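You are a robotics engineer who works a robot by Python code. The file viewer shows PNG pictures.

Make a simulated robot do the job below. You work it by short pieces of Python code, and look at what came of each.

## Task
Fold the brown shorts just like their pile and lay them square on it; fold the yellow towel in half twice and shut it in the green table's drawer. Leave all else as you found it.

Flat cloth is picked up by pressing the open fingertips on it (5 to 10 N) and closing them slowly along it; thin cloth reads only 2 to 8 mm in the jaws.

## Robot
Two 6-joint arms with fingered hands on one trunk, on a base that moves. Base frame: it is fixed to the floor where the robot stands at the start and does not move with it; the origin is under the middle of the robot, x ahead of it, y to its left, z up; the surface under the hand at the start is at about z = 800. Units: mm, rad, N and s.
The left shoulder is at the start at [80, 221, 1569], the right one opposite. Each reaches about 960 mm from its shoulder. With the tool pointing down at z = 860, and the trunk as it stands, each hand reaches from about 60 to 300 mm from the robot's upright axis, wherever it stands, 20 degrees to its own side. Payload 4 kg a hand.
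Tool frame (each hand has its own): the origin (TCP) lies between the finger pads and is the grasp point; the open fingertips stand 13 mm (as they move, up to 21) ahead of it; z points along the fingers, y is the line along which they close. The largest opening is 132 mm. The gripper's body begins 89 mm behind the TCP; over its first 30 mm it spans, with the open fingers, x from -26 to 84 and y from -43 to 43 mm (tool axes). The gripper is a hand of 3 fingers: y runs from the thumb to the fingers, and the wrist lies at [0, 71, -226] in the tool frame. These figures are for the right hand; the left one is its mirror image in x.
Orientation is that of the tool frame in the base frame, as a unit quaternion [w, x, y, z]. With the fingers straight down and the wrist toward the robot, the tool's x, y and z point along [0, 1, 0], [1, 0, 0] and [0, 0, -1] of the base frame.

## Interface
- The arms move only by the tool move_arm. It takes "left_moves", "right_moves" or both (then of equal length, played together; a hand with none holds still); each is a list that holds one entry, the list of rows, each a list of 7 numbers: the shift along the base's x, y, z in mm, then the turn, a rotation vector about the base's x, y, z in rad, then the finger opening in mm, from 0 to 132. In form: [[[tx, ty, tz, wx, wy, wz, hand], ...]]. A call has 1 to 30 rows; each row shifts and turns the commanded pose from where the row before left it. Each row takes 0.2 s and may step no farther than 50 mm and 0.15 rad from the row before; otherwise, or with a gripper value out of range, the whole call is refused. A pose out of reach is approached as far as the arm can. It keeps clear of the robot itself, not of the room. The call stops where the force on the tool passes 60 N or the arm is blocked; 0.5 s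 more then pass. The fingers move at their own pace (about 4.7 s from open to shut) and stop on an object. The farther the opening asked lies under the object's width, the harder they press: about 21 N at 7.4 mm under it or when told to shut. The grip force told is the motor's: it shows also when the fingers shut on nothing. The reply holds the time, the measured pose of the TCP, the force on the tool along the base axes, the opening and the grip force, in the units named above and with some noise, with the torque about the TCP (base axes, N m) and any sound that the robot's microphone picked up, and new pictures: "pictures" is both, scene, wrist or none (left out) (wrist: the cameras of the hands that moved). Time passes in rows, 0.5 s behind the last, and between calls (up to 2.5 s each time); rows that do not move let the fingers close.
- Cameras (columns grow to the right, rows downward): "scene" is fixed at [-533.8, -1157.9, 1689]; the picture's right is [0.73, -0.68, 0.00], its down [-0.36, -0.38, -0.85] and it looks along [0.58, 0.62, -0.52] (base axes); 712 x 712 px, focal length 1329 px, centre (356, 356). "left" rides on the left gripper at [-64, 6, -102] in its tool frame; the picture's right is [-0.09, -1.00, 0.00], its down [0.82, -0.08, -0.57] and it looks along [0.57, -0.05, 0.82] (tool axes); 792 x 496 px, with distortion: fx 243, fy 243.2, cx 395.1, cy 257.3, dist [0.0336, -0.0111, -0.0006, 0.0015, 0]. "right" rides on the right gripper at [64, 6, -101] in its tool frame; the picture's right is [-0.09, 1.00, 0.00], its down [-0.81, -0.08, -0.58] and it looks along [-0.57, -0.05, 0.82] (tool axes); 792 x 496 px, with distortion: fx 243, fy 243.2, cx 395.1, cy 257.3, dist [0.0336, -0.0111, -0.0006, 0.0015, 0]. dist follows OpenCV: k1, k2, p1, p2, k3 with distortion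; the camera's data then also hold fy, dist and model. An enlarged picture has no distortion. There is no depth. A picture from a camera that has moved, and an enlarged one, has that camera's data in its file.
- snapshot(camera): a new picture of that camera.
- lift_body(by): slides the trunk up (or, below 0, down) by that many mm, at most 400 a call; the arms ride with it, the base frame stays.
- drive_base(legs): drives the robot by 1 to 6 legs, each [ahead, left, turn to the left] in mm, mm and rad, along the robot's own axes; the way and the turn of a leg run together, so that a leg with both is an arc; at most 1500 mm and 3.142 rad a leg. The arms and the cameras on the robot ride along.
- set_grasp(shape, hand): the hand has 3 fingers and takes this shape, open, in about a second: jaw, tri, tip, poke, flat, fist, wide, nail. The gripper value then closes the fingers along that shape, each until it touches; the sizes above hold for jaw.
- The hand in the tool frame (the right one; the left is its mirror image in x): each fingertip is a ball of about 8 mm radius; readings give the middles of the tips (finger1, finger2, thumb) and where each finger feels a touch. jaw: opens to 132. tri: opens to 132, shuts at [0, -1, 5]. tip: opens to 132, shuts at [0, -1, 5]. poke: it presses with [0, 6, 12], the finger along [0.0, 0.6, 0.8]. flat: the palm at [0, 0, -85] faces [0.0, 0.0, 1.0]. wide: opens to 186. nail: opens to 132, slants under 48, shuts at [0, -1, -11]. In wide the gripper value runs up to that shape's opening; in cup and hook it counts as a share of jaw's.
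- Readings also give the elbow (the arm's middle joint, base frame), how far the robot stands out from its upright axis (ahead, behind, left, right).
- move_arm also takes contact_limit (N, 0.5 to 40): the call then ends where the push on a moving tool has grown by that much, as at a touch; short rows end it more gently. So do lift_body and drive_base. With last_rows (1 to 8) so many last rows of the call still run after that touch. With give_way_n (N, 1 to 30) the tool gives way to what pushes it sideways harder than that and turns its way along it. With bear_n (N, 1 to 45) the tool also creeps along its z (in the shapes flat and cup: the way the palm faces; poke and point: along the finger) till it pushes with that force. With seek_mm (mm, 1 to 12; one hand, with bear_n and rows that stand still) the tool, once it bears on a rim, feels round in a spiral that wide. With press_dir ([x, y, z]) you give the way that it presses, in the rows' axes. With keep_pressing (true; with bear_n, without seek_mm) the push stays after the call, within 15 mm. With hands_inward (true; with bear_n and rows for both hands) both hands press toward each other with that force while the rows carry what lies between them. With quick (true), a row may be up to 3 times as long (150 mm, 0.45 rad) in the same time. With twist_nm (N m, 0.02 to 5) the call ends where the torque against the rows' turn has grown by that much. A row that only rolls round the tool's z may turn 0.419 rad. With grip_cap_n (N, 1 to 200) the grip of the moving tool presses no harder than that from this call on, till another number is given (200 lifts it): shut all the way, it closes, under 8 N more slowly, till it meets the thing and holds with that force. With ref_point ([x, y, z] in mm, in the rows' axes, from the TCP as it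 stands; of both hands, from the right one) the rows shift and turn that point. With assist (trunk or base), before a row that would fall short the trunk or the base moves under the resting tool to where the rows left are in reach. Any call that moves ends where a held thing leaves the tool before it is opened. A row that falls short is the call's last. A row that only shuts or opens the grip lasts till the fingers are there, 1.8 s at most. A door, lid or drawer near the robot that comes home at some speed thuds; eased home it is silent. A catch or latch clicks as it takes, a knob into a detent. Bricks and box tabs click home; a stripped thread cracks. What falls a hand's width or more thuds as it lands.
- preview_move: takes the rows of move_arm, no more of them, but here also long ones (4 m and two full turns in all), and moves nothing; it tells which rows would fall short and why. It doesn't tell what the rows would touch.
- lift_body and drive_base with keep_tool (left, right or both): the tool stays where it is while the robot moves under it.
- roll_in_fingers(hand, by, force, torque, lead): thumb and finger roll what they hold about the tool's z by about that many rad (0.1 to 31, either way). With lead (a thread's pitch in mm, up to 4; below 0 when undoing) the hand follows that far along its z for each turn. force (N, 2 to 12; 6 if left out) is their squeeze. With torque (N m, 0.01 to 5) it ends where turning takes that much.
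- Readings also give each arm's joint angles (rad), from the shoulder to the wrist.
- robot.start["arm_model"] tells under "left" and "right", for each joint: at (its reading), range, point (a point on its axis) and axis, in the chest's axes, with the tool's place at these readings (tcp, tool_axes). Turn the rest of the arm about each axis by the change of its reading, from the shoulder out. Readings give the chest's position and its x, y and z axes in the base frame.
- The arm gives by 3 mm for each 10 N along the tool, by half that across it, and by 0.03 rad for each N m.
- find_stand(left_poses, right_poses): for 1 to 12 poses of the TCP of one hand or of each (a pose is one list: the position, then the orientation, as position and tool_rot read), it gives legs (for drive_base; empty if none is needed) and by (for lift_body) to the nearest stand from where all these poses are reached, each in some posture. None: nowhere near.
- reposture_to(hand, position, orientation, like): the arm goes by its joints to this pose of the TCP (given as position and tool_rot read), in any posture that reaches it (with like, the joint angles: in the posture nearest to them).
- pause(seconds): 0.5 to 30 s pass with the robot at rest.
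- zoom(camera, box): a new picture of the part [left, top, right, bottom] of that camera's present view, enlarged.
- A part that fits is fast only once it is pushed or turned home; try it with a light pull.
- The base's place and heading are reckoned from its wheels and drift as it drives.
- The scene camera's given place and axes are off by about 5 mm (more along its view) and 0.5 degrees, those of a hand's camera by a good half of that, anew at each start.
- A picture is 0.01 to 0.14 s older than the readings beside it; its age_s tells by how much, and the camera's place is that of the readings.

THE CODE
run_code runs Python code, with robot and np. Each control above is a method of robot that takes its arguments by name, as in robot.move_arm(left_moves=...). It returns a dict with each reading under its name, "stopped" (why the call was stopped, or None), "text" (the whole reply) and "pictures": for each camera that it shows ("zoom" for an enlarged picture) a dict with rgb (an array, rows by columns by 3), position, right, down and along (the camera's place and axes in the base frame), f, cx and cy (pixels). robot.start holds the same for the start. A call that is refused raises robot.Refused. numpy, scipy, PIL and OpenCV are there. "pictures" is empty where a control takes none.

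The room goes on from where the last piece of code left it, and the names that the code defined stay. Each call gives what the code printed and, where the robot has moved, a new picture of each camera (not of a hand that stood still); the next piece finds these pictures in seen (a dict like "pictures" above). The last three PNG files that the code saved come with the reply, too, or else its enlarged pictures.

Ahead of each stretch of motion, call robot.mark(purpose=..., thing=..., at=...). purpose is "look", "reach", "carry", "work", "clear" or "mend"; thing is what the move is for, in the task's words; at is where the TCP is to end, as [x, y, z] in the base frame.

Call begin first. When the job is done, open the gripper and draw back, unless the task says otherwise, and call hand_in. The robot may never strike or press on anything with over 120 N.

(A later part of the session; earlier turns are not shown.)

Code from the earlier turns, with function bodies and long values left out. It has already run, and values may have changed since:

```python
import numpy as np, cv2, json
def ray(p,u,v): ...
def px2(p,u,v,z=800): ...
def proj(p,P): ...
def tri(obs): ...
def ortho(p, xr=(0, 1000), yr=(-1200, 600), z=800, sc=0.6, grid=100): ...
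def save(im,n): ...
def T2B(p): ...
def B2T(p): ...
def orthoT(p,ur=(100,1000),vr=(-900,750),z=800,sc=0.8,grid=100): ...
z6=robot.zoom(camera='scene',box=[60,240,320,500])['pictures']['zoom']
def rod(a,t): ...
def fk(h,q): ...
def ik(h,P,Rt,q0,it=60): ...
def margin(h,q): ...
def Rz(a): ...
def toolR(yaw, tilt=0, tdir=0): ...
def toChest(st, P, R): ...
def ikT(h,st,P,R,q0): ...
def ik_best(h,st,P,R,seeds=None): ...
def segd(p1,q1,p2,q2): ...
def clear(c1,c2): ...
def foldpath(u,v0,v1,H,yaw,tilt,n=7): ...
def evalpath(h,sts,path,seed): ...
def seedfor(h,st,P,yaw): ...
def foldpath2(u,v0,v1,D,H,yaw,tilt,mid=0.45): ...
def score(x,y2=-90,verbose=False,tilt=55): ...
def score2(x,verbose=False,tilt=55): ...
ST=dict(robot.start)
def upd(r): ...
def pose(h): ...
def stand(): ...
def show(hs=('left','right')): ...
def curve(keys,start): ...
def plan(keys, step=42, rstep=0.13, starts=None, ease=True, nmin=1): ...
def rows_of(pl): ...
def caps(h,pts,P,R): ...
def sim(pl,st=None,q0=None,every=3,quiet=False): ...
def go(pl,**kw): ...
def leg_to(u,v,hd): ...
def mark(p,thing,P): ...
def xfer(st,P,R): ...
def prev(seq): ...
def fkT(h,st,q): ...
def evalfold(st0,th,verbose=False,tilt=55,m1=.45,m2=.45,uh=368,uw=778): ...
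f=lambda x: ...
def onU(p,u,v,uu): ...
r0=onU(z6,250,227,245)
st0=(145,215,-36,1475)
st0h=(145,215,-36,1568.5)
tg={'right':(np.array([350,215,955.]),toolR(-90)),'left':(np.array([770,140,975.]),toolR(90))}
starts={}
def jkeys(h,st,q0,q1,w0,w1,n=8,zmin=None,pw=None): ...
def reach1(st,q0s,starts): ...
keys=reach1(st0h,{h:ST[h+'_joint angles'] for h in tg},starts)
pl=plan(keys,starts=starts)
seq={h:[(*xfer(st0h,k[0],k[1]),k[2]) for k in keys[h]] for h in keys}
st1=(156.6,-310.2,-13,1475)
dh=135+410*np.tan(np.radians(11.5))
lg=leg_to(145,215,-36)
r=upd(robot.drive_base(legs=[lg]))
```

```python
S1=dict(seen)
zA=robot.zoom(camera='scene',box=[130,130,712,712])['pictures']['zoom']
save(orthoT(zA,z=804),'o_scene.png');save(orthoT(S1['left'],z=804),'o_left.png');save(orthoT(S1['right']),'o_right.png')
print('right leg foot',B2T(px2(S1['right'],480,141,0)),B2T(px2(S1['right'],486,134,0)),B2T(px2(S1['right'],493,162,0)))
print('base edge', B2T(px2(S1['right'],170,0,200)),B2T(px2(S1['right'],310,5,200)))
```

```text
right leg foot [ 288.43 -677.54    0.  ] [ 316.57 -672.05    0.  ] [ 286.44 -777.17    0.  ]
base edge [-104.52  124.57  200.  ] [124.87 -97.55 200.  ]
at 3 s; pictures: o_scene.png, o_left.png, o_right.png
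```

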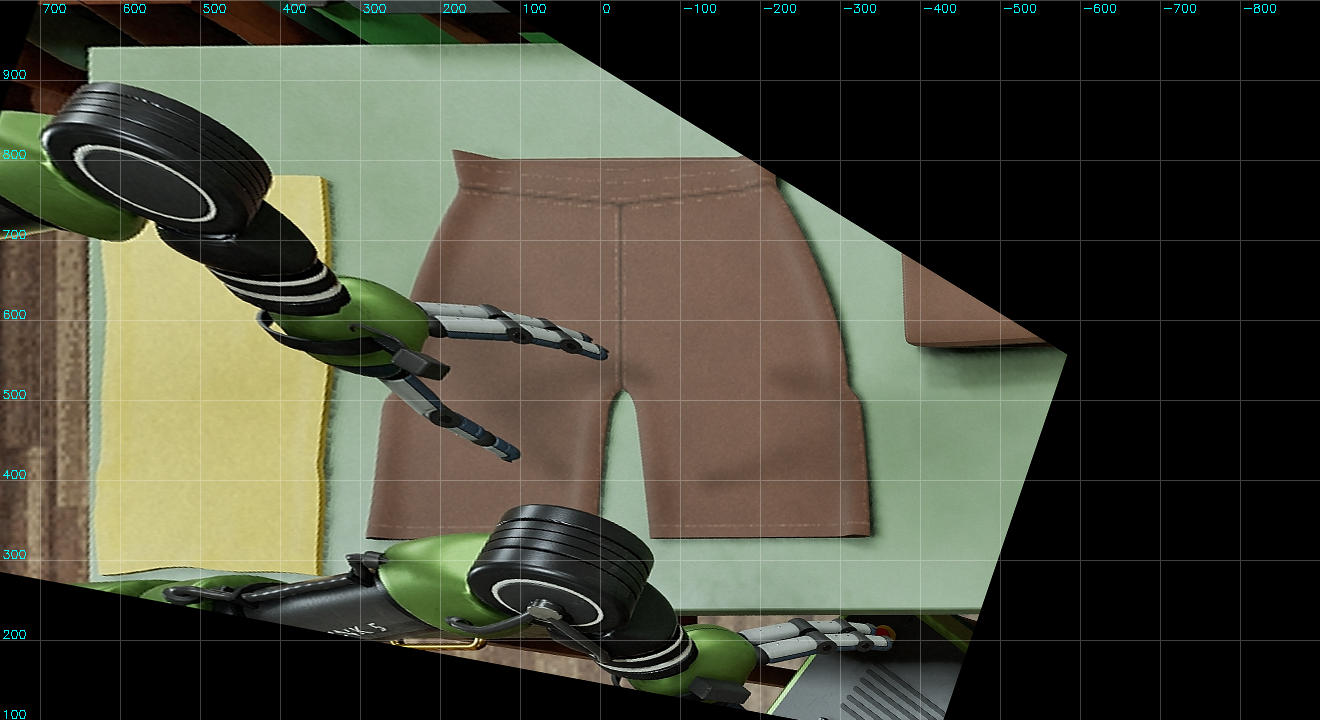

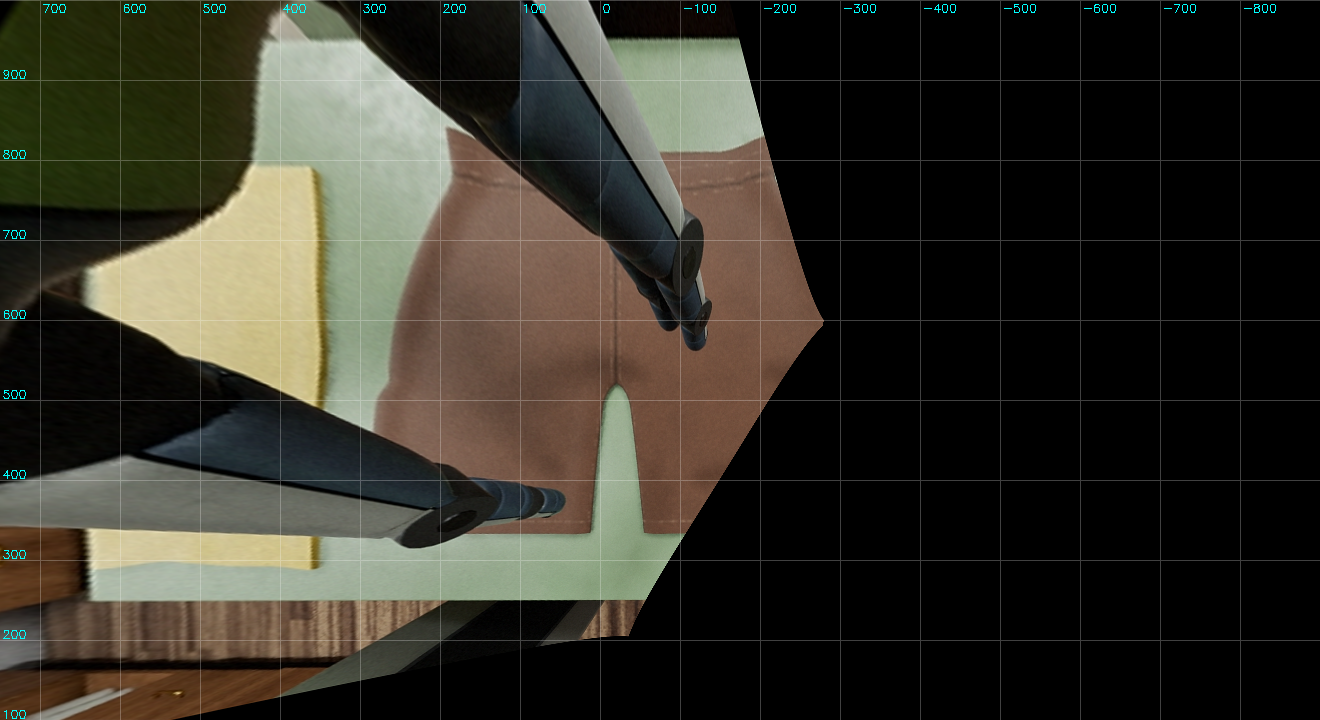

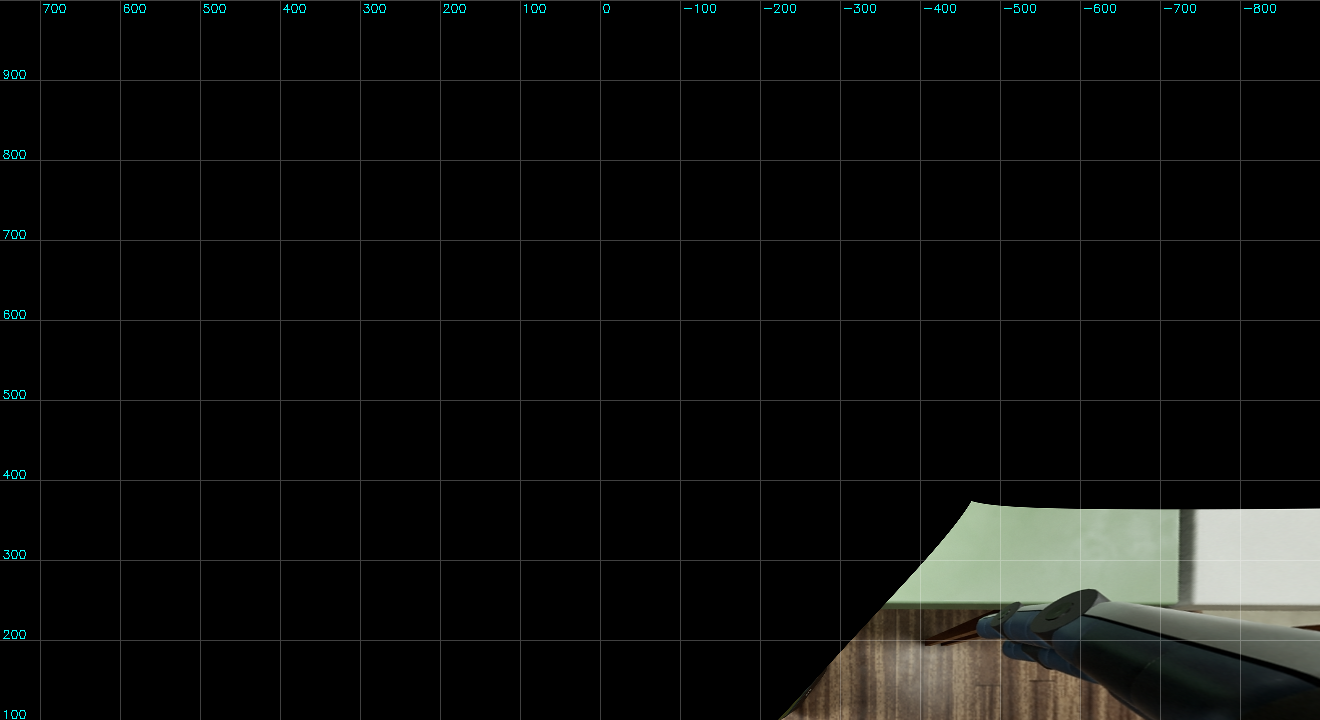

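```python
print('cabinet foot',B2T(px2(S1['right'],133,185,0)),B2T(px2(S1['right'],0,88,0)),B2T(px2(S1['right'],112,237,0)))
tg={'right':(np.array([360,235,955.]),toolR(-90)),'left':(np.array([765,150,975.]),toolR(90))}
keys=reach1(stand(),{h:ST[h+'_joint angles'] for h in tg},None)
pl=plan(keys);sim(pl,quiet=True)
pv=robot.preview_move(**rows_of(pl));print(pv['text'])
if 'every row is in reach' in pv['text']:
    mark('reach','brown shorts',tg['right'][0])
    r=go(pl);show()
```

```text
cabinet foot [-851.94  136.75    0.  ] [-825.59  576.68    0.  ] [-1200.27   122.48     0.  ]
rows 23 err 0.000 margin 0.01 clear 42 maxdq 0.14
every row is in reach
left fingertips at the last pose, as now bent (base frame): [[800.0, -114.0, 971.0], [778.0, -104.0, 971.0], [728.0, -245.0, 972.0]]
right fingertips at the last pose, as now bent (base frame): [[405.0, -5.0, 951.0], [384.0, 5.0, 951.0], [456.0, 136.0, 952.0]]
t 9.0 stopped None stand [ 140.6  207.6  -37.2 1568.5]
left P [764.5 151.1 975.9] y [-0.  1. -0.] z [ 0. -0. -1.] w 50.2 g 0.1 F [-0.1 -0.  -0.4] q [ 0.38  0.15  0.    1.53  0.67 -1.48  1.84] 
   tips [[-11.8, 33.2, 4.9], [12.1, 33.0, 4.8], [-0.4, -34.3, 3.5]]
right P [359.3 236.  955.4] y [ 0. -1.  0.] z [-0. -0. -1.] w 50.2 g 0.0 F [ 0.3 -0.4  0.7] q [-1.22 -0.12  0.    1.77  0.6  -1.29  2.07] 
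   tips [[12.1, 32.9, 4.6], [-12.2, 33.3, 4.8], [0.1, -34.0, 5.2]]
at 9 s; pictures: scene, right, left
```

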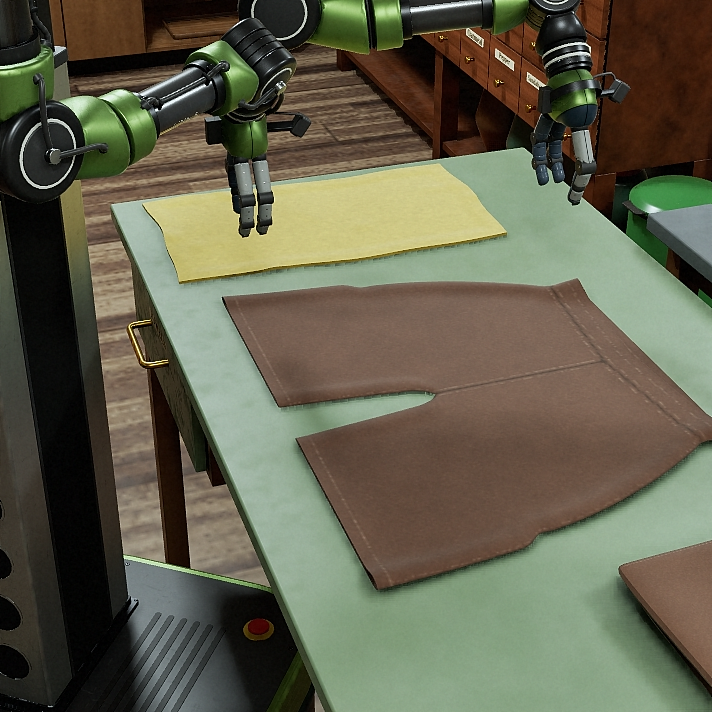

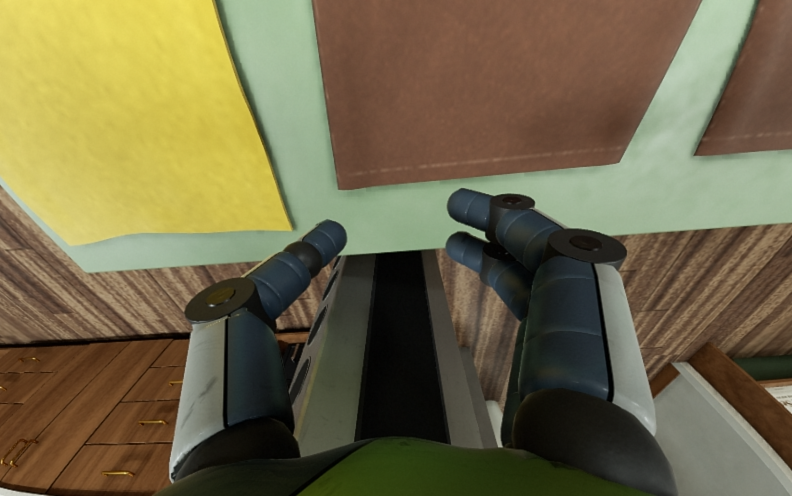

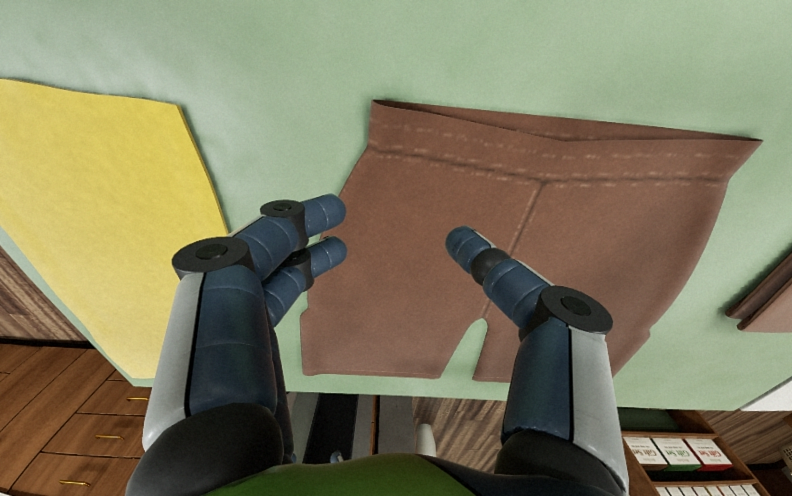

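```python
S2=dict(seen)
zl=robot.zoom(camera='left',box=[320,70,600,230])['pictures']['zoom']
zs=robot.zoom(camera='scene',box=[500,250,640,390])['pictures']['zoom']
zr=robot.zoom(camera='right',box=[260,90,440,220])['pictures']['zoom']
```

```text
at 9 s; pictures: 023_zoom.png, 024_zoom.png, 025_zoom.png
```

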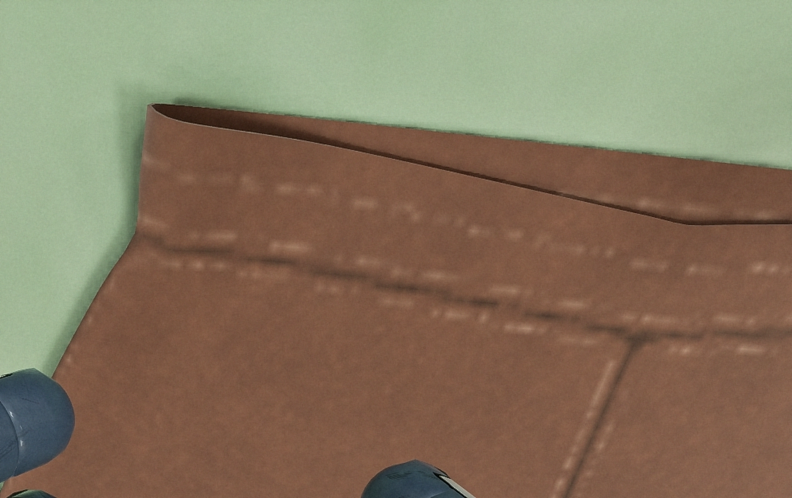

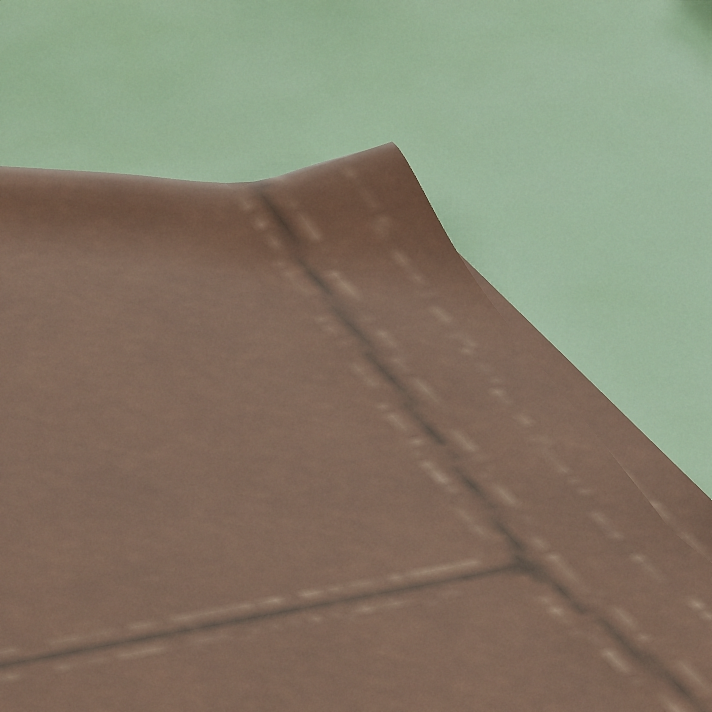

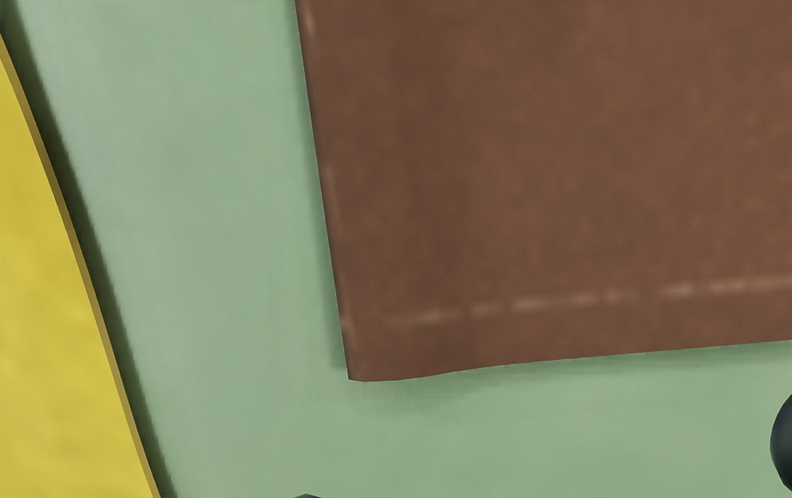

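```python
save(orthoT(S2['left'],ur=(220,900),vr=(-650,700),z=805,sc=1,grid=50),'o_left.png');save(orthoT(S2['right'],ur=(220,600),vr=(-200,700),z=805,sc=1.4,grid=50),'o_right.png')
save(orthoT(S2['scene'],ur=(220,900),vr=(-650,700),z=805,sc=1,grid=50),'o_scene.png')
```

```text
at 9 s; pictures: o_left.png, o_right.png, o_scene.png
```

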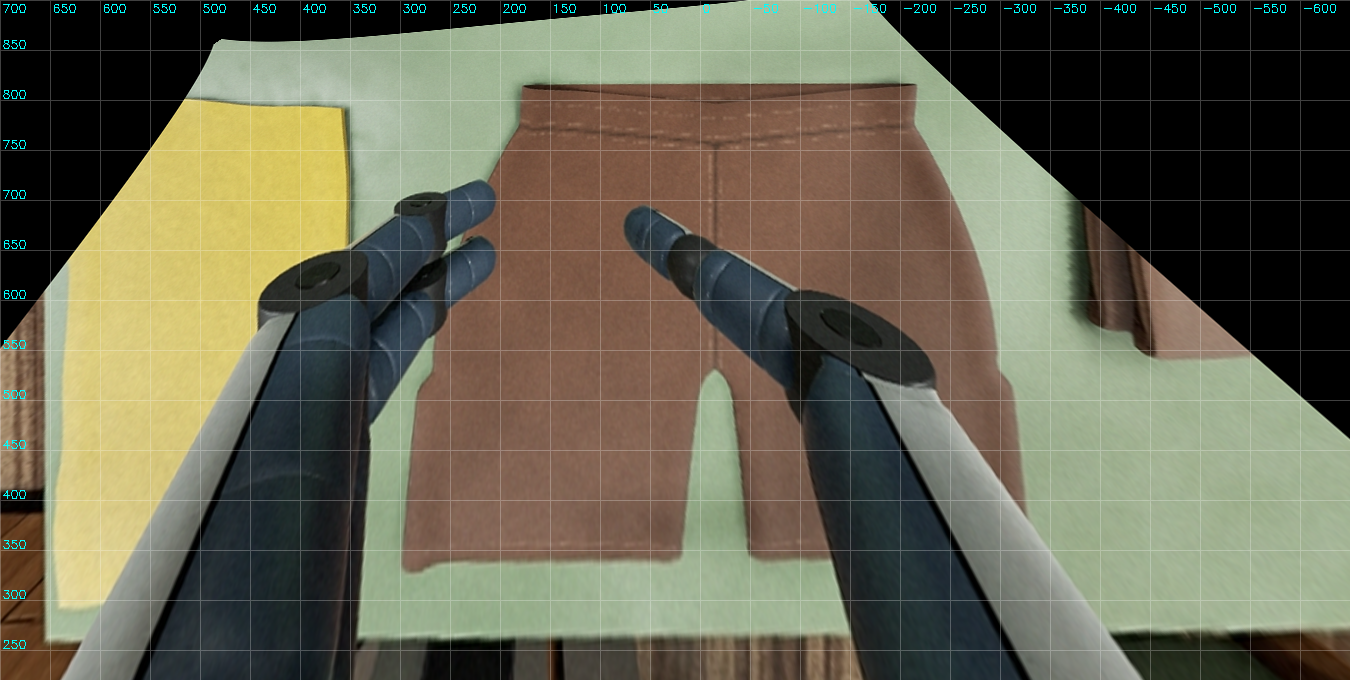

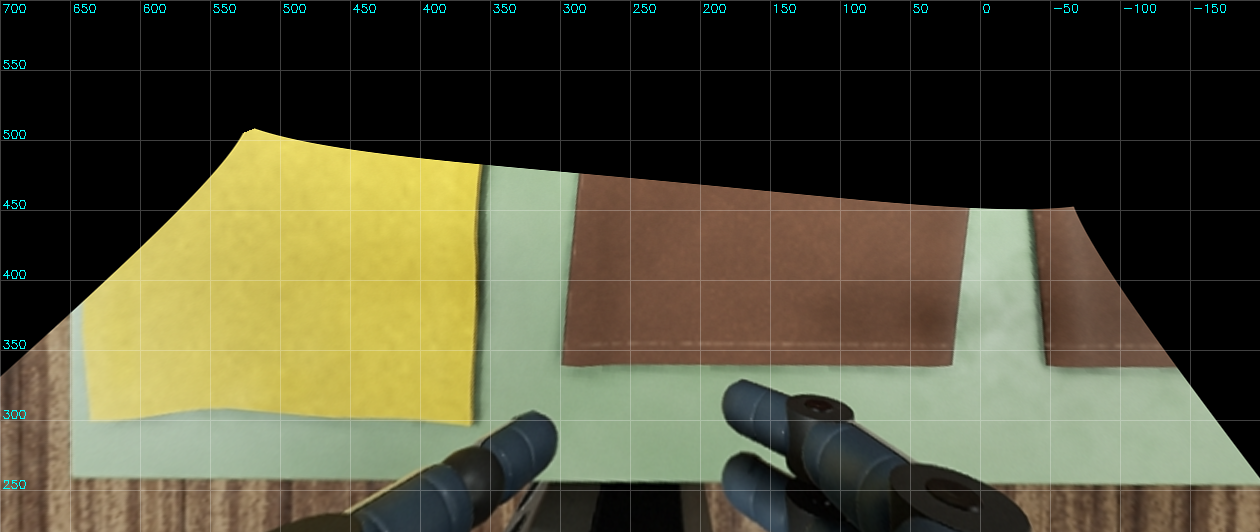

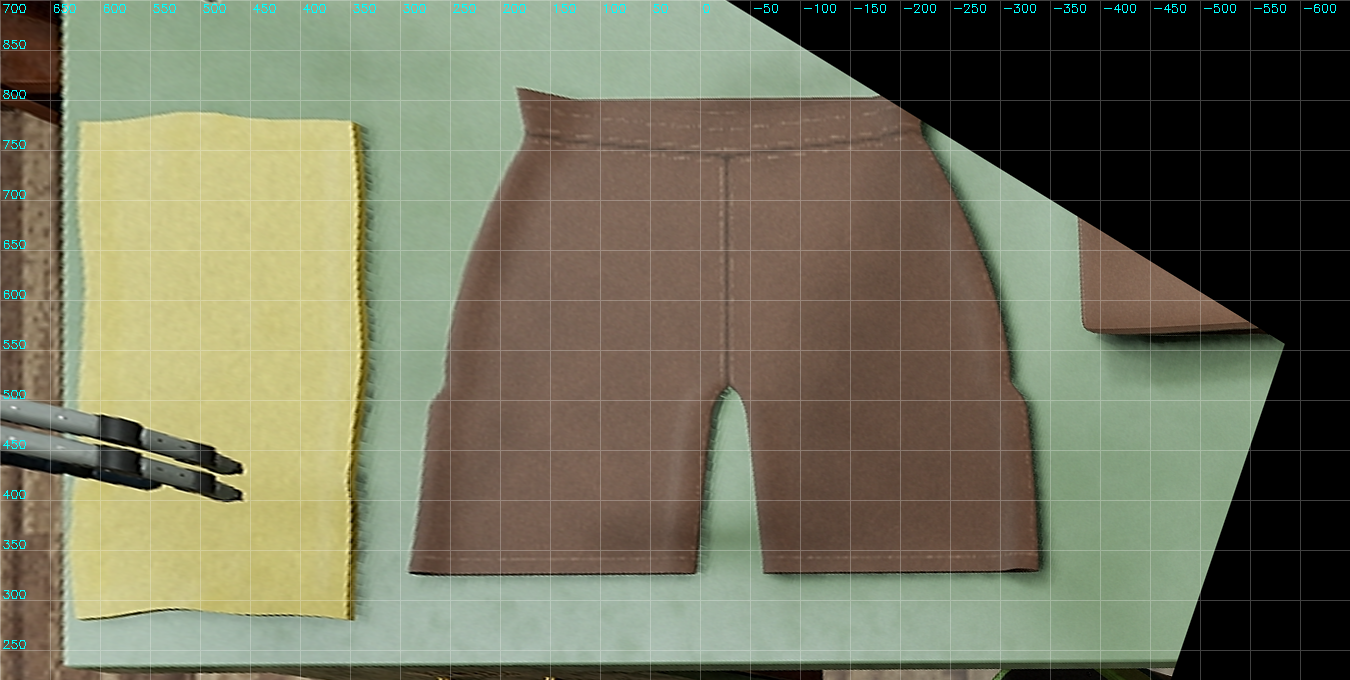

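```python
gR=np.array([372,272,813.]);gL=np.array([785,157,813.])
mark('reach','brown shorts',gR)
r=upd(robot.lift_body(by=-93));show()
pl=plan({'right':[(gR+[0,0,14],toolR(-90),50)],'left':[(gL+[0,0,14],toolR(90),50)]},step=20)
sim(pl)
pv=robot.preview_move(**rows_of(pl));print(pv['text'])
if 'every row is in reach' in pv['text']:
    r=go(pl);show()
```

```text
t 10.6 stopped None stand [ 140.7  207.6  -37.2 1474.9]
left P [764.4 150.8 883.7] y [-0.  1. -0.] z [ 0. -0. -1.] w 50.2 g 0.0 F [-0.2  0.   0.4] q [ 0.38  0.15  0.    1.54  0.67 -1.49  1.85] 
   tips [[-11.8, 33.2, 4.9], [12.1, 33.0, 4.8], [-0.4, -34.3, 3.5]]
right P [359.8 236.  862.8] y [ 0. -1.  0.] z [-0. -0. -1.] w 50.2 g 0.0 F [0.  0.  0.8] q [-1.22 -0.12  0.    1.77  0.6  -1.29  2.08] 
   tips [[12.1, 32.9, 4.6], [-12.2, 33.3, 4.8], [0.1, -34.0, 5.2]]
0  l [764. 151. 884.] q[ 0.39  0.15  1.52  0.67 -1.48  1.84] e0.000 el1110 wr1109 r [360. 236. 863.] q[-1.21 -0.11  1.76  0.61 -1.29  2.07] e0.000 el1099 wr1089 cl 40
3  l [777. 155. 848.] q[ 0.4   0.19  1.37  0.68 -1.41  1.76] e0.000 el1114 wr1074 r [367. 258. 840.] q[-1.25 -0.06  1.64  0.6  -1.21  2.07] e0.000 el1099 wr1066 cl 38
5  l [785. 157. 827.] q[ 0.41  0.22  1.27  0.69 -1.36  1.7 ] e0.000 el1118 wr1053 r [372. 272. 827.] q[-1.28 -0.02  1.57  0.61 -1.16  2.06] e0.000 el1100 wr1053 cl 39
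rows 5 err 0.000 margin 0.52 clear 38 maxdq 0.07
every row is in reach
left fingertips at the last pose, as now bent (base frame): [[805.0, -155.0, 821.0], [783.0, -145.0, 821.0], [766.0, -211.0, 822.0]]
right fingertips at the last pose, as now bent (base frame): [[448.0, 60.0, 822.0], [426.0, 70.0, 822.0], [465.0, 126.0, 822.0]]
t 12.1 stopped None stand [ 140.6  207.6  -37.2 1475.2]
left P [784.8 157.5 826.5] y [-0.    1.    0.01] z [-0.    0.01 -1.  ] w 50.2 g 0.1 F [-0.5 -0.2  0.1] q [ 0.4   0.22  0.    1.28  0.69 -1.36  1.71] 
   tips [[-11.8, 33.2, 4.9], [12.1, 33.0, 4.8], [-0.4, -34.3, 3.5]]
right P [371.7 272.4 826.8] y [ 0. -1.  0.] z [-0. -0. -1.] w 50.2 g 0.0 F [-0.  -0.4  0.9] q [-1.28 -0.03  0.    1.58  0.6  -1.16  2.07] 
   tips [[12.1, 32.9, 4.6], [-12.2, 33.3, 4.8], [0.1, -34.0, 5.2]]
at 12 s; pictures: scene, right, left
```

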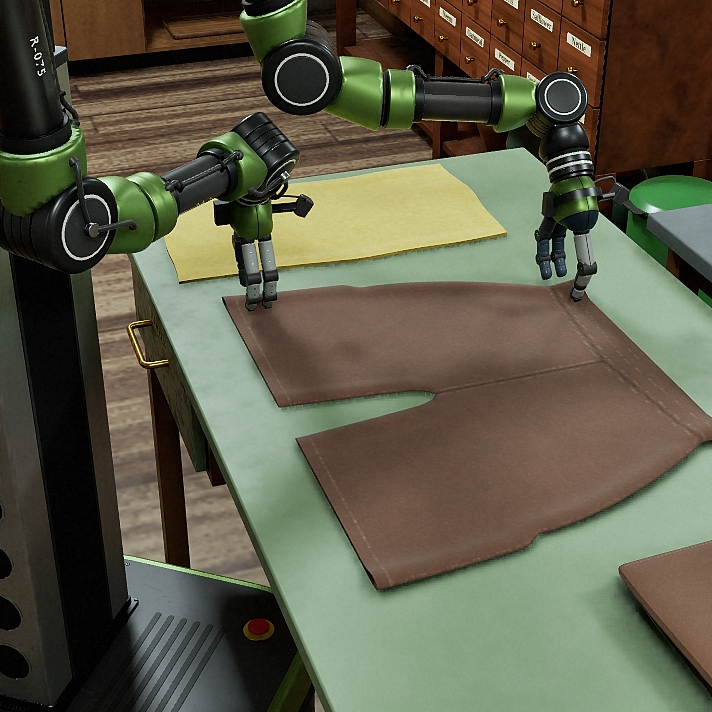

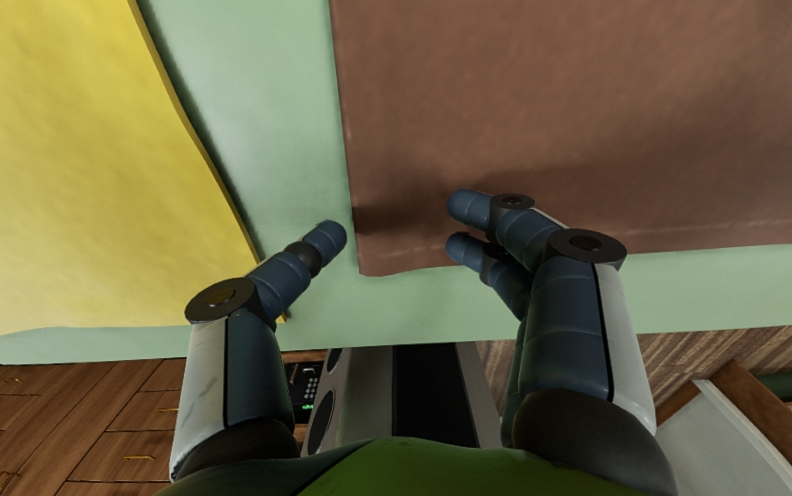

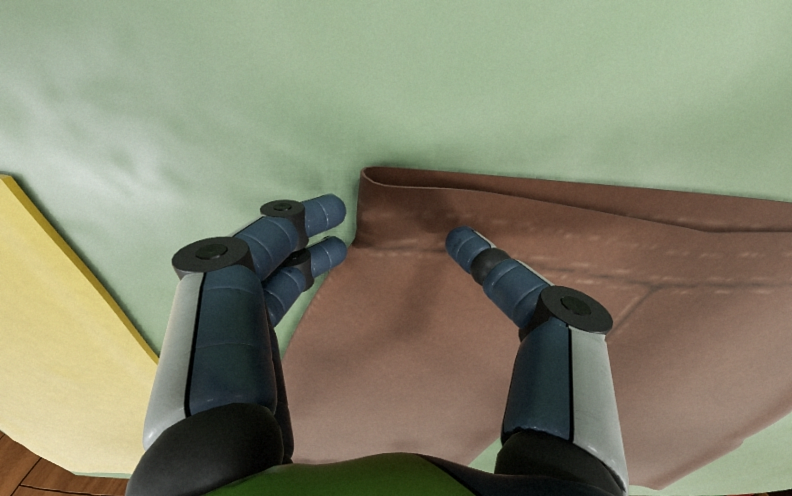

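```python
def row(dT=(0,0,0),w=50,rot=(0,0,0)): return [*map(float,T2B(dT)),*map(float,T2B(rot)),float(w)]
rw=[row((0,0,-4)),row((0,0,-3))]+[row()]*3
r=upd(robot.move_arm(left_moves=[rw],right_moves=[rw],bear_n=6));print(r['text']);show()
```

```text
t: 13.6
left_position: [780.1, -180.0, 815.1]
left_tool_rot: [0.001, 0.209, 0.978, -0.001]
left_ft_force: [0.2, 0.6, 7.2]
left_mean force: [0.46, 0.11, 5.69]
left_ft_torque: [-0.24, -0.02, 0.04]
left_width: 49.4
left_grip_force: 0.0
left_shape: jaw
left_fingertips: [[-11.8, 33.2, 4.9], [12.1, 33.0, 4.8], [0.5, -32.7, 4.2]]
left_joint angles: [0.407, 0.225, 0.0, 1.229, 0.7, -1.323, 1.682]
left_elbow: [544.0, 92.0, 1118.0]
right_position: [450.4, 95.1, 815.6]
right_tool_rot: [0.002, 0.978, -0.21, -0.001]
right_ft_force: [-0.5, -0.1, 8.1]
right_mean force: [-0.24, -0.22, 5.75]
right_ft_torque: [-0.24, 0.08, 0.01]
right_width: 49.4
right_grip_force: 0.0
right_shape: jaw
right_fingertips: [[12.1, 32.9, 4.6], [-12.2, 33.3, 4.8], [0.1, -34.0, 5.2]]
right_joint angles: [-1.281, -0.024, 0.0, 1.536, 0.604, -1.136, 2.049]
right_elbow: [90.0, -39.0, 1100.0]
left joints allow a turn about the tool's z of: [4.887, -1.047]
right joints allow a turn about the tool's z of: [0.698, -0.873]
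trunk travel left (down, up): [-728.0, 112.0]
robot x, y, heading: [213.7, 131.4, -1.074]
stands out: [620.0, 290.0, 470.0, 310.0]
chest position: [217.9, 130.9, 1475.3]
chest axes: [[0.4795, -0.8775, -0.0007], [0.8775, 0.4795, -0.0005], [0.0008, -0.0003, 1.0]]
t 13.6 stopped None stand [ 140.7  207.7  -37.2 1475.3]
left P [785.1 157.  815.1] y [-0.  1. -0.] z [ 0. -0. -1.] w 49.4 g 0.0 F [-0.1  0.6  7.2] q [ 0.41  0.23  0.    1.23  0.7  -1.32  1.68] 
   tips [[-11.8, 33.2, 4.9], [12.1, 33.0, 4.8], [0.5, -32.7, 4.2]]
right P [371.4 272.  815.6] y [ 0. -1.  0.] z [-0. -0. -1.] w 49.4 g 0.0 F [-0.4 -0.3  8.1] q [-1.28 -0.02  0.    1.54  0.6  -1.14  2.05] 
   tips [[12.1, 32.9, 4.6], [-12.2, 33.3, 4.8], [0.1, -34.0, 5.2]]
at 14 s; pictures: scene, right, left
```

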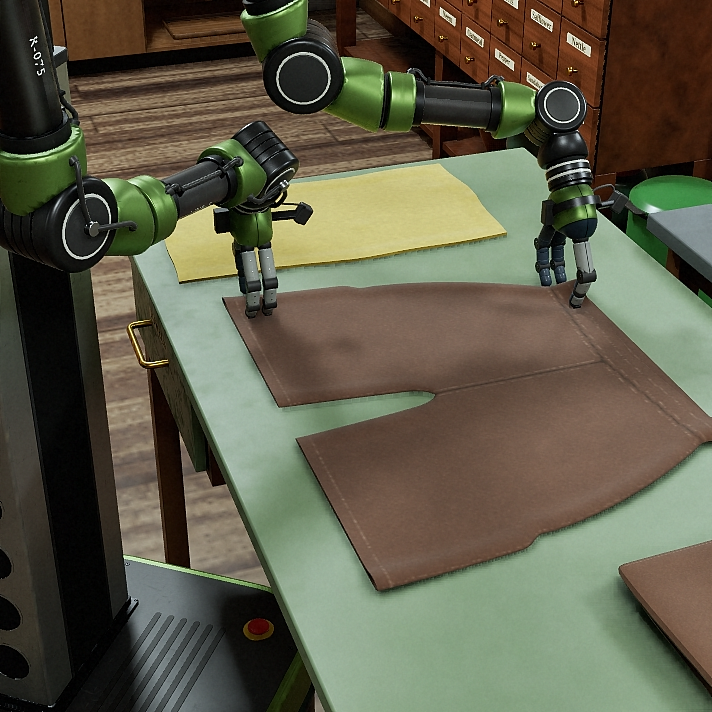

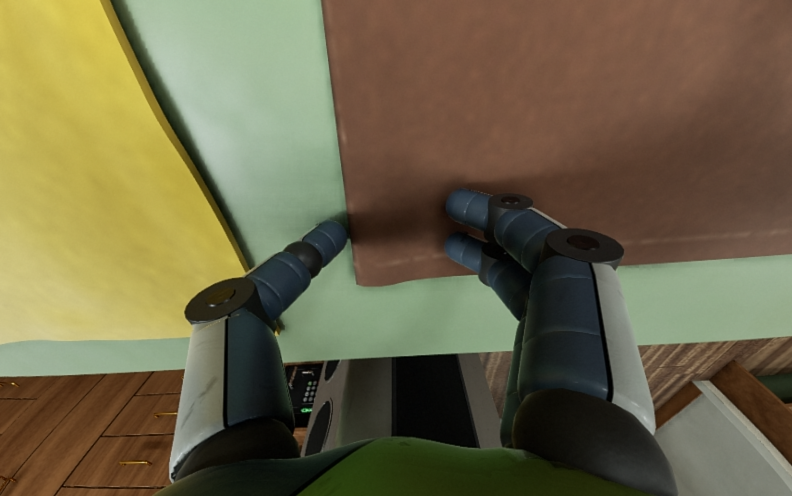

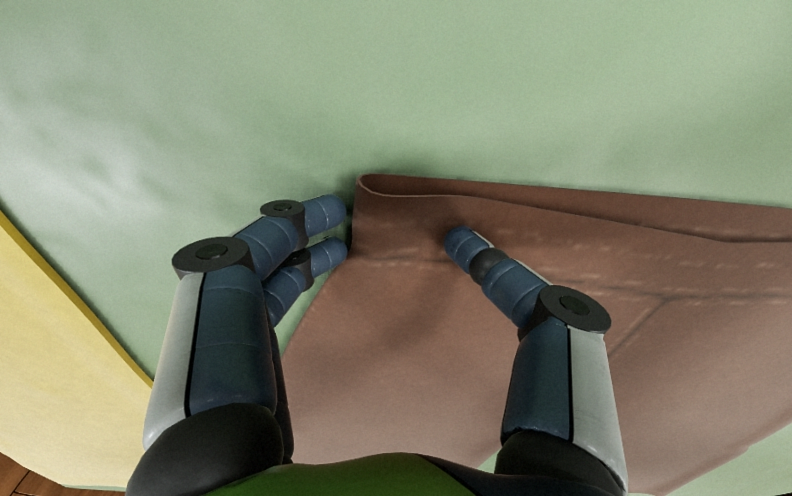

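```python
mark('work','brown shorts',gR+[0,-22,2])
ws=list(np.linspace(50,0,12)[1:])
rw=[row((0,-2.0,0),w) for w in ws]+[row(w=0)]*2
r=upd(robot.move_arm(left_moves=[rw],right_moves=[rw],bear_n=6));show()
print([l for l in r['text'].split('\n') if 'touch' in l or 'feel' in l])
```

```text
t 16.5 stopped None stand [ 140.6  207.7  -37.2 1475.3]
left P [784.5 136.6 812.7] y [-0.    1.    0.01] z [ 0.    0.01 -1.  ] w 11.5 g 21.2 F [-0.9  2.7  5.7] q [ 0.36  0.24  0.    1.2   0.69 -1.29  1.71] 
   tips [[-12.4, 10.2, 2.7], [12.1, 10.6, 2.2], [-0.1, -6.4, 0.8]]
right P [372.2 251.9 813.4] y [ 0. -1. -0.] z [-0.  0. -1.] w 11.8 g 21.1 F [-0.2  1.4  8.5] q [-1.23 -0.06  0.    1.56  0.63 -1.16  2.  ] 
   tips [[11.4, 9.5, 2.9], [-12.0, 8.5, 3.5], [0.8, -6.2, -0.4]]
[]
at 17 s; pictures: scene, right, left
```

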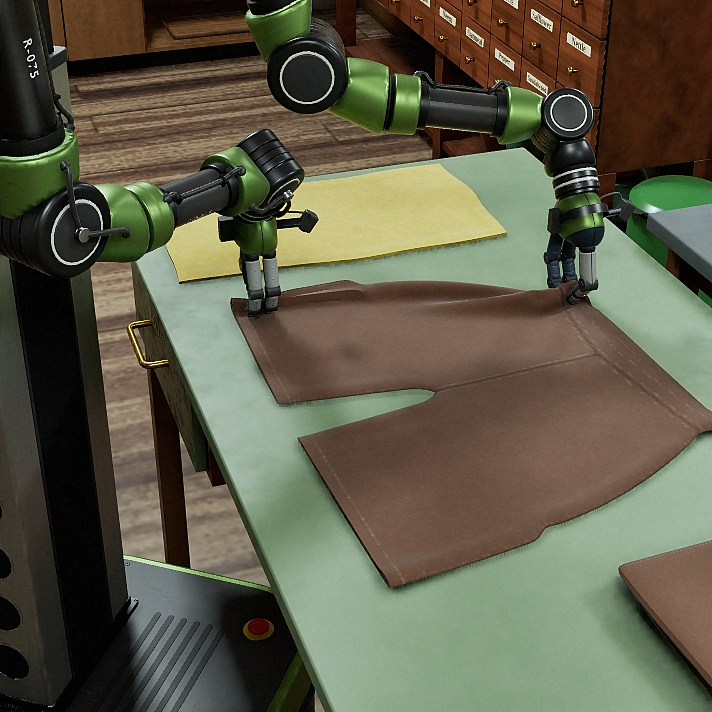

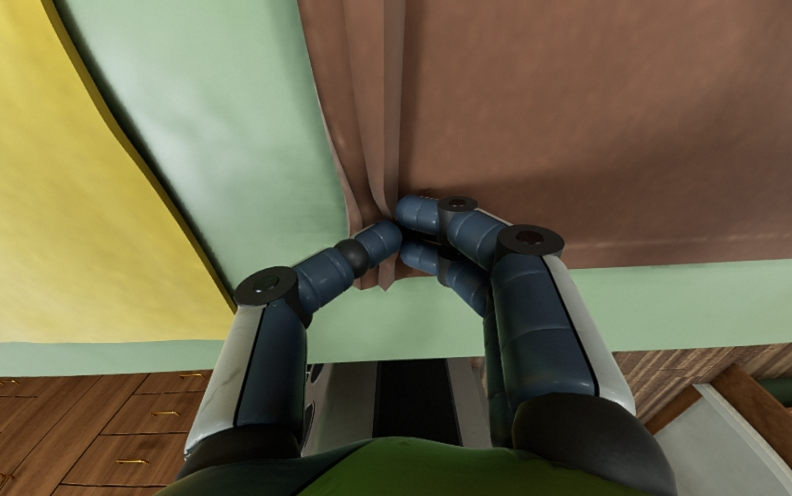

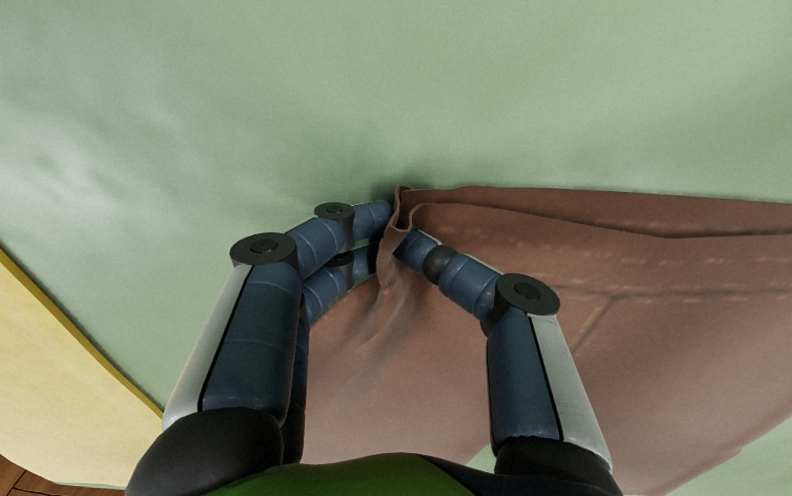

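```python
S3=dict(seen)
def sT(u,v,z=805,p=None): return B2T(px2(p or S3['scene'],u,v,z))[:2]+[12,12]
print('crotch',sT(437,393),'->',sT(434,391),'waist c',sT(604,361),'->',sT(598,353),'hemR',sT(378,590),'->',sT(391,587),'hem inner',sT(297,438),'->',sT(299,437),sT(279,406),'->',sT(278,403),'waistR',sT(702,441),'->',sT(700,431))
save(orthoT(S3['scene'],ur=(220,900),vr=(-650,700),z=805,sc=1,grid=50),'o_scene.png')
```

```text
crotch [529.37 -15.99] -> [527.56 -10.68] waist c [756.18 -15.19] -> [758.07   4.58] hemR [ 342.68 -327.32] -> [ 356.34 -327.31] hem inner [341.31 -52.19] -> [344.07 -51.01] [339.89  18.38] -> [340.53  25.  ] waistR [ 780.54 -207.64] -> [ 789.02 -189.31]
at 17 s; pictures: o_scene.png
```

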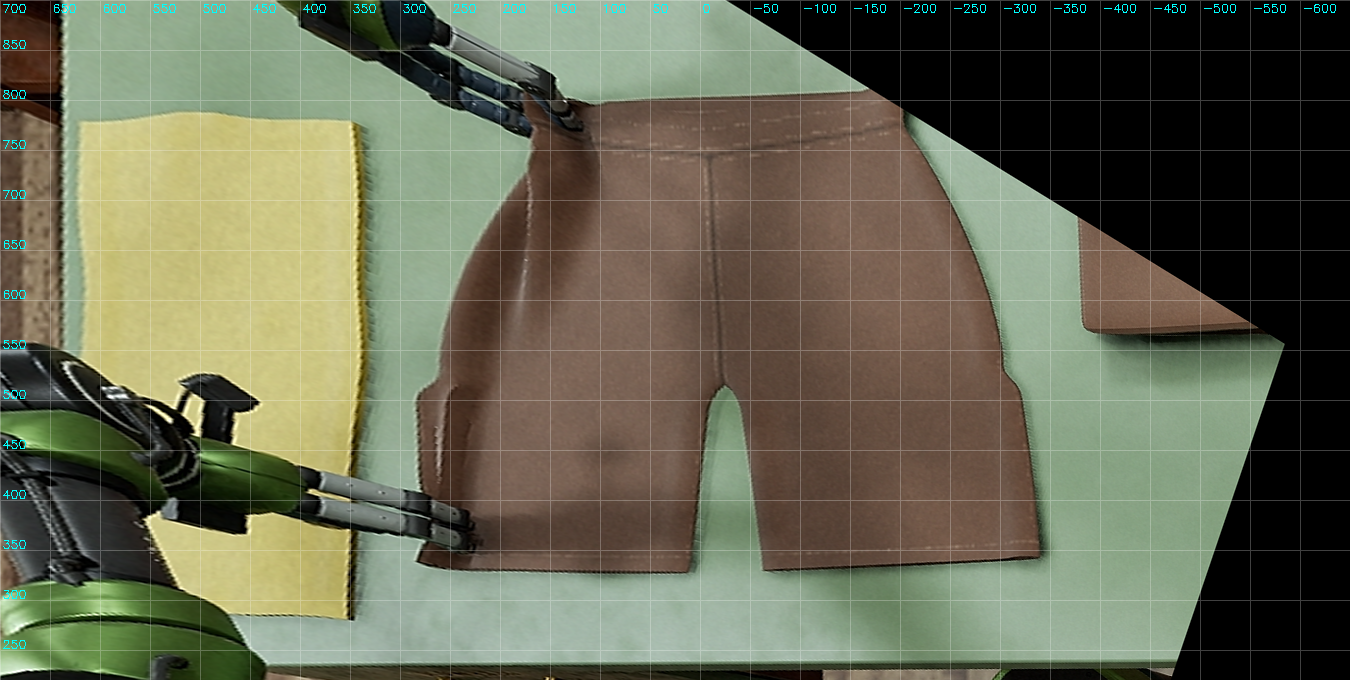

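```python
def drive_for(A1,A2,B1,B2,st):
    a=np.array(A1[:2])-A2[:2];b=np.array(B1[:2])-B2[:2];th=np.arctan2(a[0]*b[1]-a[1]*b[0],a@b)
    Rr=Rz(th);mA=(np.array(A1)+A2)/2;mB=(np.array(B1)+B2)/2;mB[2]=mA[2]
    o=Rr@(np.array([st[0],st[1],mA[2]])-mA)+mB
    return (o[0],o[1],st[2]+np.degrees(th),st[3]),(lambda P,R:(Rr@(P-mA)+mB,Rr@R))
A1=np.array([380,160,965.]);A2=np.array([782,103,875.]);B1=np.array([392,-186,965.]);B2=np.array([790,-96,875.])
st1,mv=drive_for(A1,A2,B1,B2,stand());print(st1)
PR,_=pose('right');PL,_=pose('left')
kA={'right':[(PR+[0,-8,28],toolR(-91,3,-90),0),(A1,toolR(-98,18,-98),0)],'left':[(PL+[0,-5,20],toolR(89,3,-90),0),(A2,toolR(83,18,-97),0)]}
plA=plan(kA,step=25,starts={h:(*pose(h),0) for h in kA});qA=sim(plA)
stB={h:(*mv(*plA[h][-1][:2]),0) for h in plA}
kB={'right':[(np.array([391,-250,895.]),toolR(-85,38,-88),0),(np.array([390,-281,826.]),toolR(-87,50,-87),0),(np.array([392,-325,850.]),toolR(-87,50,-87),45)],
    'left':[(np.array([793,-125,855.]),toolR(98,35,-95),0),(np.array([795,-143,826.]),toolR(95,48,-100),0),(np.array([795,-185,850.]),toolR(95,48,-100),45)]}
plB=plan(kB,step=25,starts=stB);sim(plB,st=st1,q0=qA)
print(robot.preview_move(**rows_of(plA))['text'])
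```

```text
(np.float64(152.27940122574324), np.float64(-226.2876925125243), np.float64(-16.423406360947475), 1475.3)
0  l [784. 137. 813.] q[ 0.37  0.25  1.19  0.69 -1.29  1.71] e0.000 el1121 wr1039 r [372. 252. 813.] q[-1.23 -0.05  1.55  0.63 -1.16  1.99] e0.000 el1099 wr1039 cl 59
3  l [784. 127. 843.] q[ 0.29  0.27  1.27  0.55 -1.38  1.82] e0.000 el1124 wr1075 r [373. 231. 864.] q[-1.11 -0.14  1.76  0.75 -1.23  1.97] e0.000 el1099 wr1079 cl 66
6  l [783. 114. 861.] q[ 0.21  0.3   1.29  0.43 -1.44  1.89] e0.000 el1129 wr1097 r [377. 193. 919.] q[-0.94 -0.21  1.95  0.87 -1.36  1.95] e0.000 el1101 wr1122 cl 65
9  l [782. 103. 875.] q[ 0.16  0.33  1.29  0.36 -1.48  1.93] e0.000 el1133 wr1111 r [380. 160. 965.] q[-0.79 -0.23  2.07  0.96 -1.49  1.95] e0.000 el1102 wr1158 cl 70
rows 9 err 0.000 margin 0.49 clear 59 maxdq 0.08
0  l [789. -96. 875.] q[ 0.16  0.33  1.29  0.36 -1.48  1.93] e0.000 el1133 wr1111 r [ 393. -186.  965.] q[-0.79 -0.23  2.07  0.96 -1.49  1.95] e0.000 el1102 wr1158 cl 70
3  l [ 792. -114.  865.] q[ 0.05  0.34  1.23  0.18 -1.41  1.96] e0.000 el1134 wr1097 r [ 392. -227.  926.] q[-0.54 -0.35  1.96  1.2  -1.48  1.63] e0.000 el1110 wr1088 cl 128
6  l [ 794. -131.  845.] q[-0.08  0.37  1.08 -0.04 -1.3   2.01] e0.000 el1140 wr1063 r [ 391. -261.  868.] q[-0.27 -0.34  1.66  1.41 -1.62  1.29] e0.000 el1109 wr989 cl 198
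9  l [ 795. -159.  831.] q[-0.19  0.46  0.85 -0.21 -1.2   2.13] e0.000 el1157 wr1033 r [ 390. -300.  829.] q[-0.04 -0.24  1.35  1.44 -1.84  1.1 ] e0.000 el1102 wr919 cl 238
11  l [ 795. -185.  850.] q[-0.24  0.48  0.87 -0.21 -1.26  2.16] e0.000 el1162 wr1052 r [ 392. -325.  850.] q[ 0.05 -0.24  1.43  1.42 -1.94  1.16] e0.000 el1103 wr941 cl 235
rows 11 err 0.000 margin 0.07 clear 70 maxdq 0.16
every row is in reach
left fingertips at the last pose, as now bent (base frame): [[771.0, -227.0, 873.0], [751.0, -214.0, 873.0], [752.0, -234.0, 871.0]]
right fingertips at the last pose, as now bent (base frame): [[417.0, -24.0, 957.0], [397.0, -11.0, 956.0], [414.0, -7.0, 964.0]]
at 17 s; pictures: scene
```

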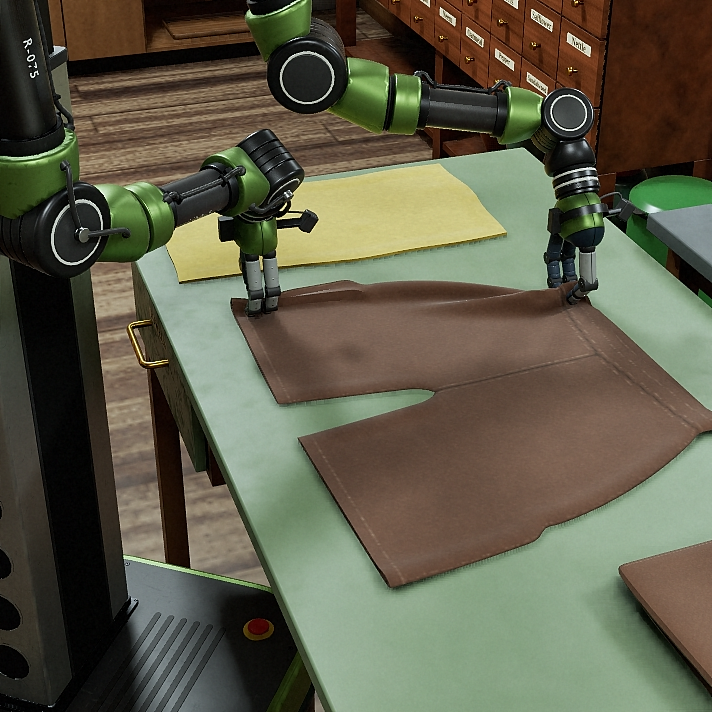

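```python
A1=np.array([380,154,962.]);A2=np.array([782,96,872.])
kA={'right':[(PR+[0,-12,28],toolR(-91,3,-90),0),(A1,toolR(-98,18,-98),0)],'left':[(PL+[0,-10,20],toolR(89,3,-90),0),(A2,toolR(83,18,-97),0)]}
plA=plan(kA,step=22,starts={h:(*pose(h),0) for h in kA})
mark('work','brown shorts',A1)
r=go(plA);show()
```

```text
t 19.7 stopped None stand [ 140.6  207.6  -37.2 1475.2]
left P [782.3  95.1 869.4] y [0.12 0.94 0.31] z [ 0.04  0.31 -0.95] w 7.0 g 21.4 F [-0.1 -0.3 -1.8] q [ 0.14  0.34  0.    1.26  0.36 -1.46  1.94] 
   tips [[-12.1, 9.2, 4.3], [12.2, 7.8, 3.7], [0.8, -5.3, 0.0]]
right P [380.2 152.8 959.1] y [-0.14 -0.94 -0.31] z [ 0.05  0.3  -0.95] w 10.9 g 20.8 F [ 0.6 -0.7  0.3] q [-0.77 -0.25  0.    2.08  0.96 -1.49  1.93] 
   tips [[11.9, 7.6, 3.1], [-12.0, 8.5, 3.5], [0.6, -5.5, -1.0]]
at 20 s; pictures: scene, right, left
```

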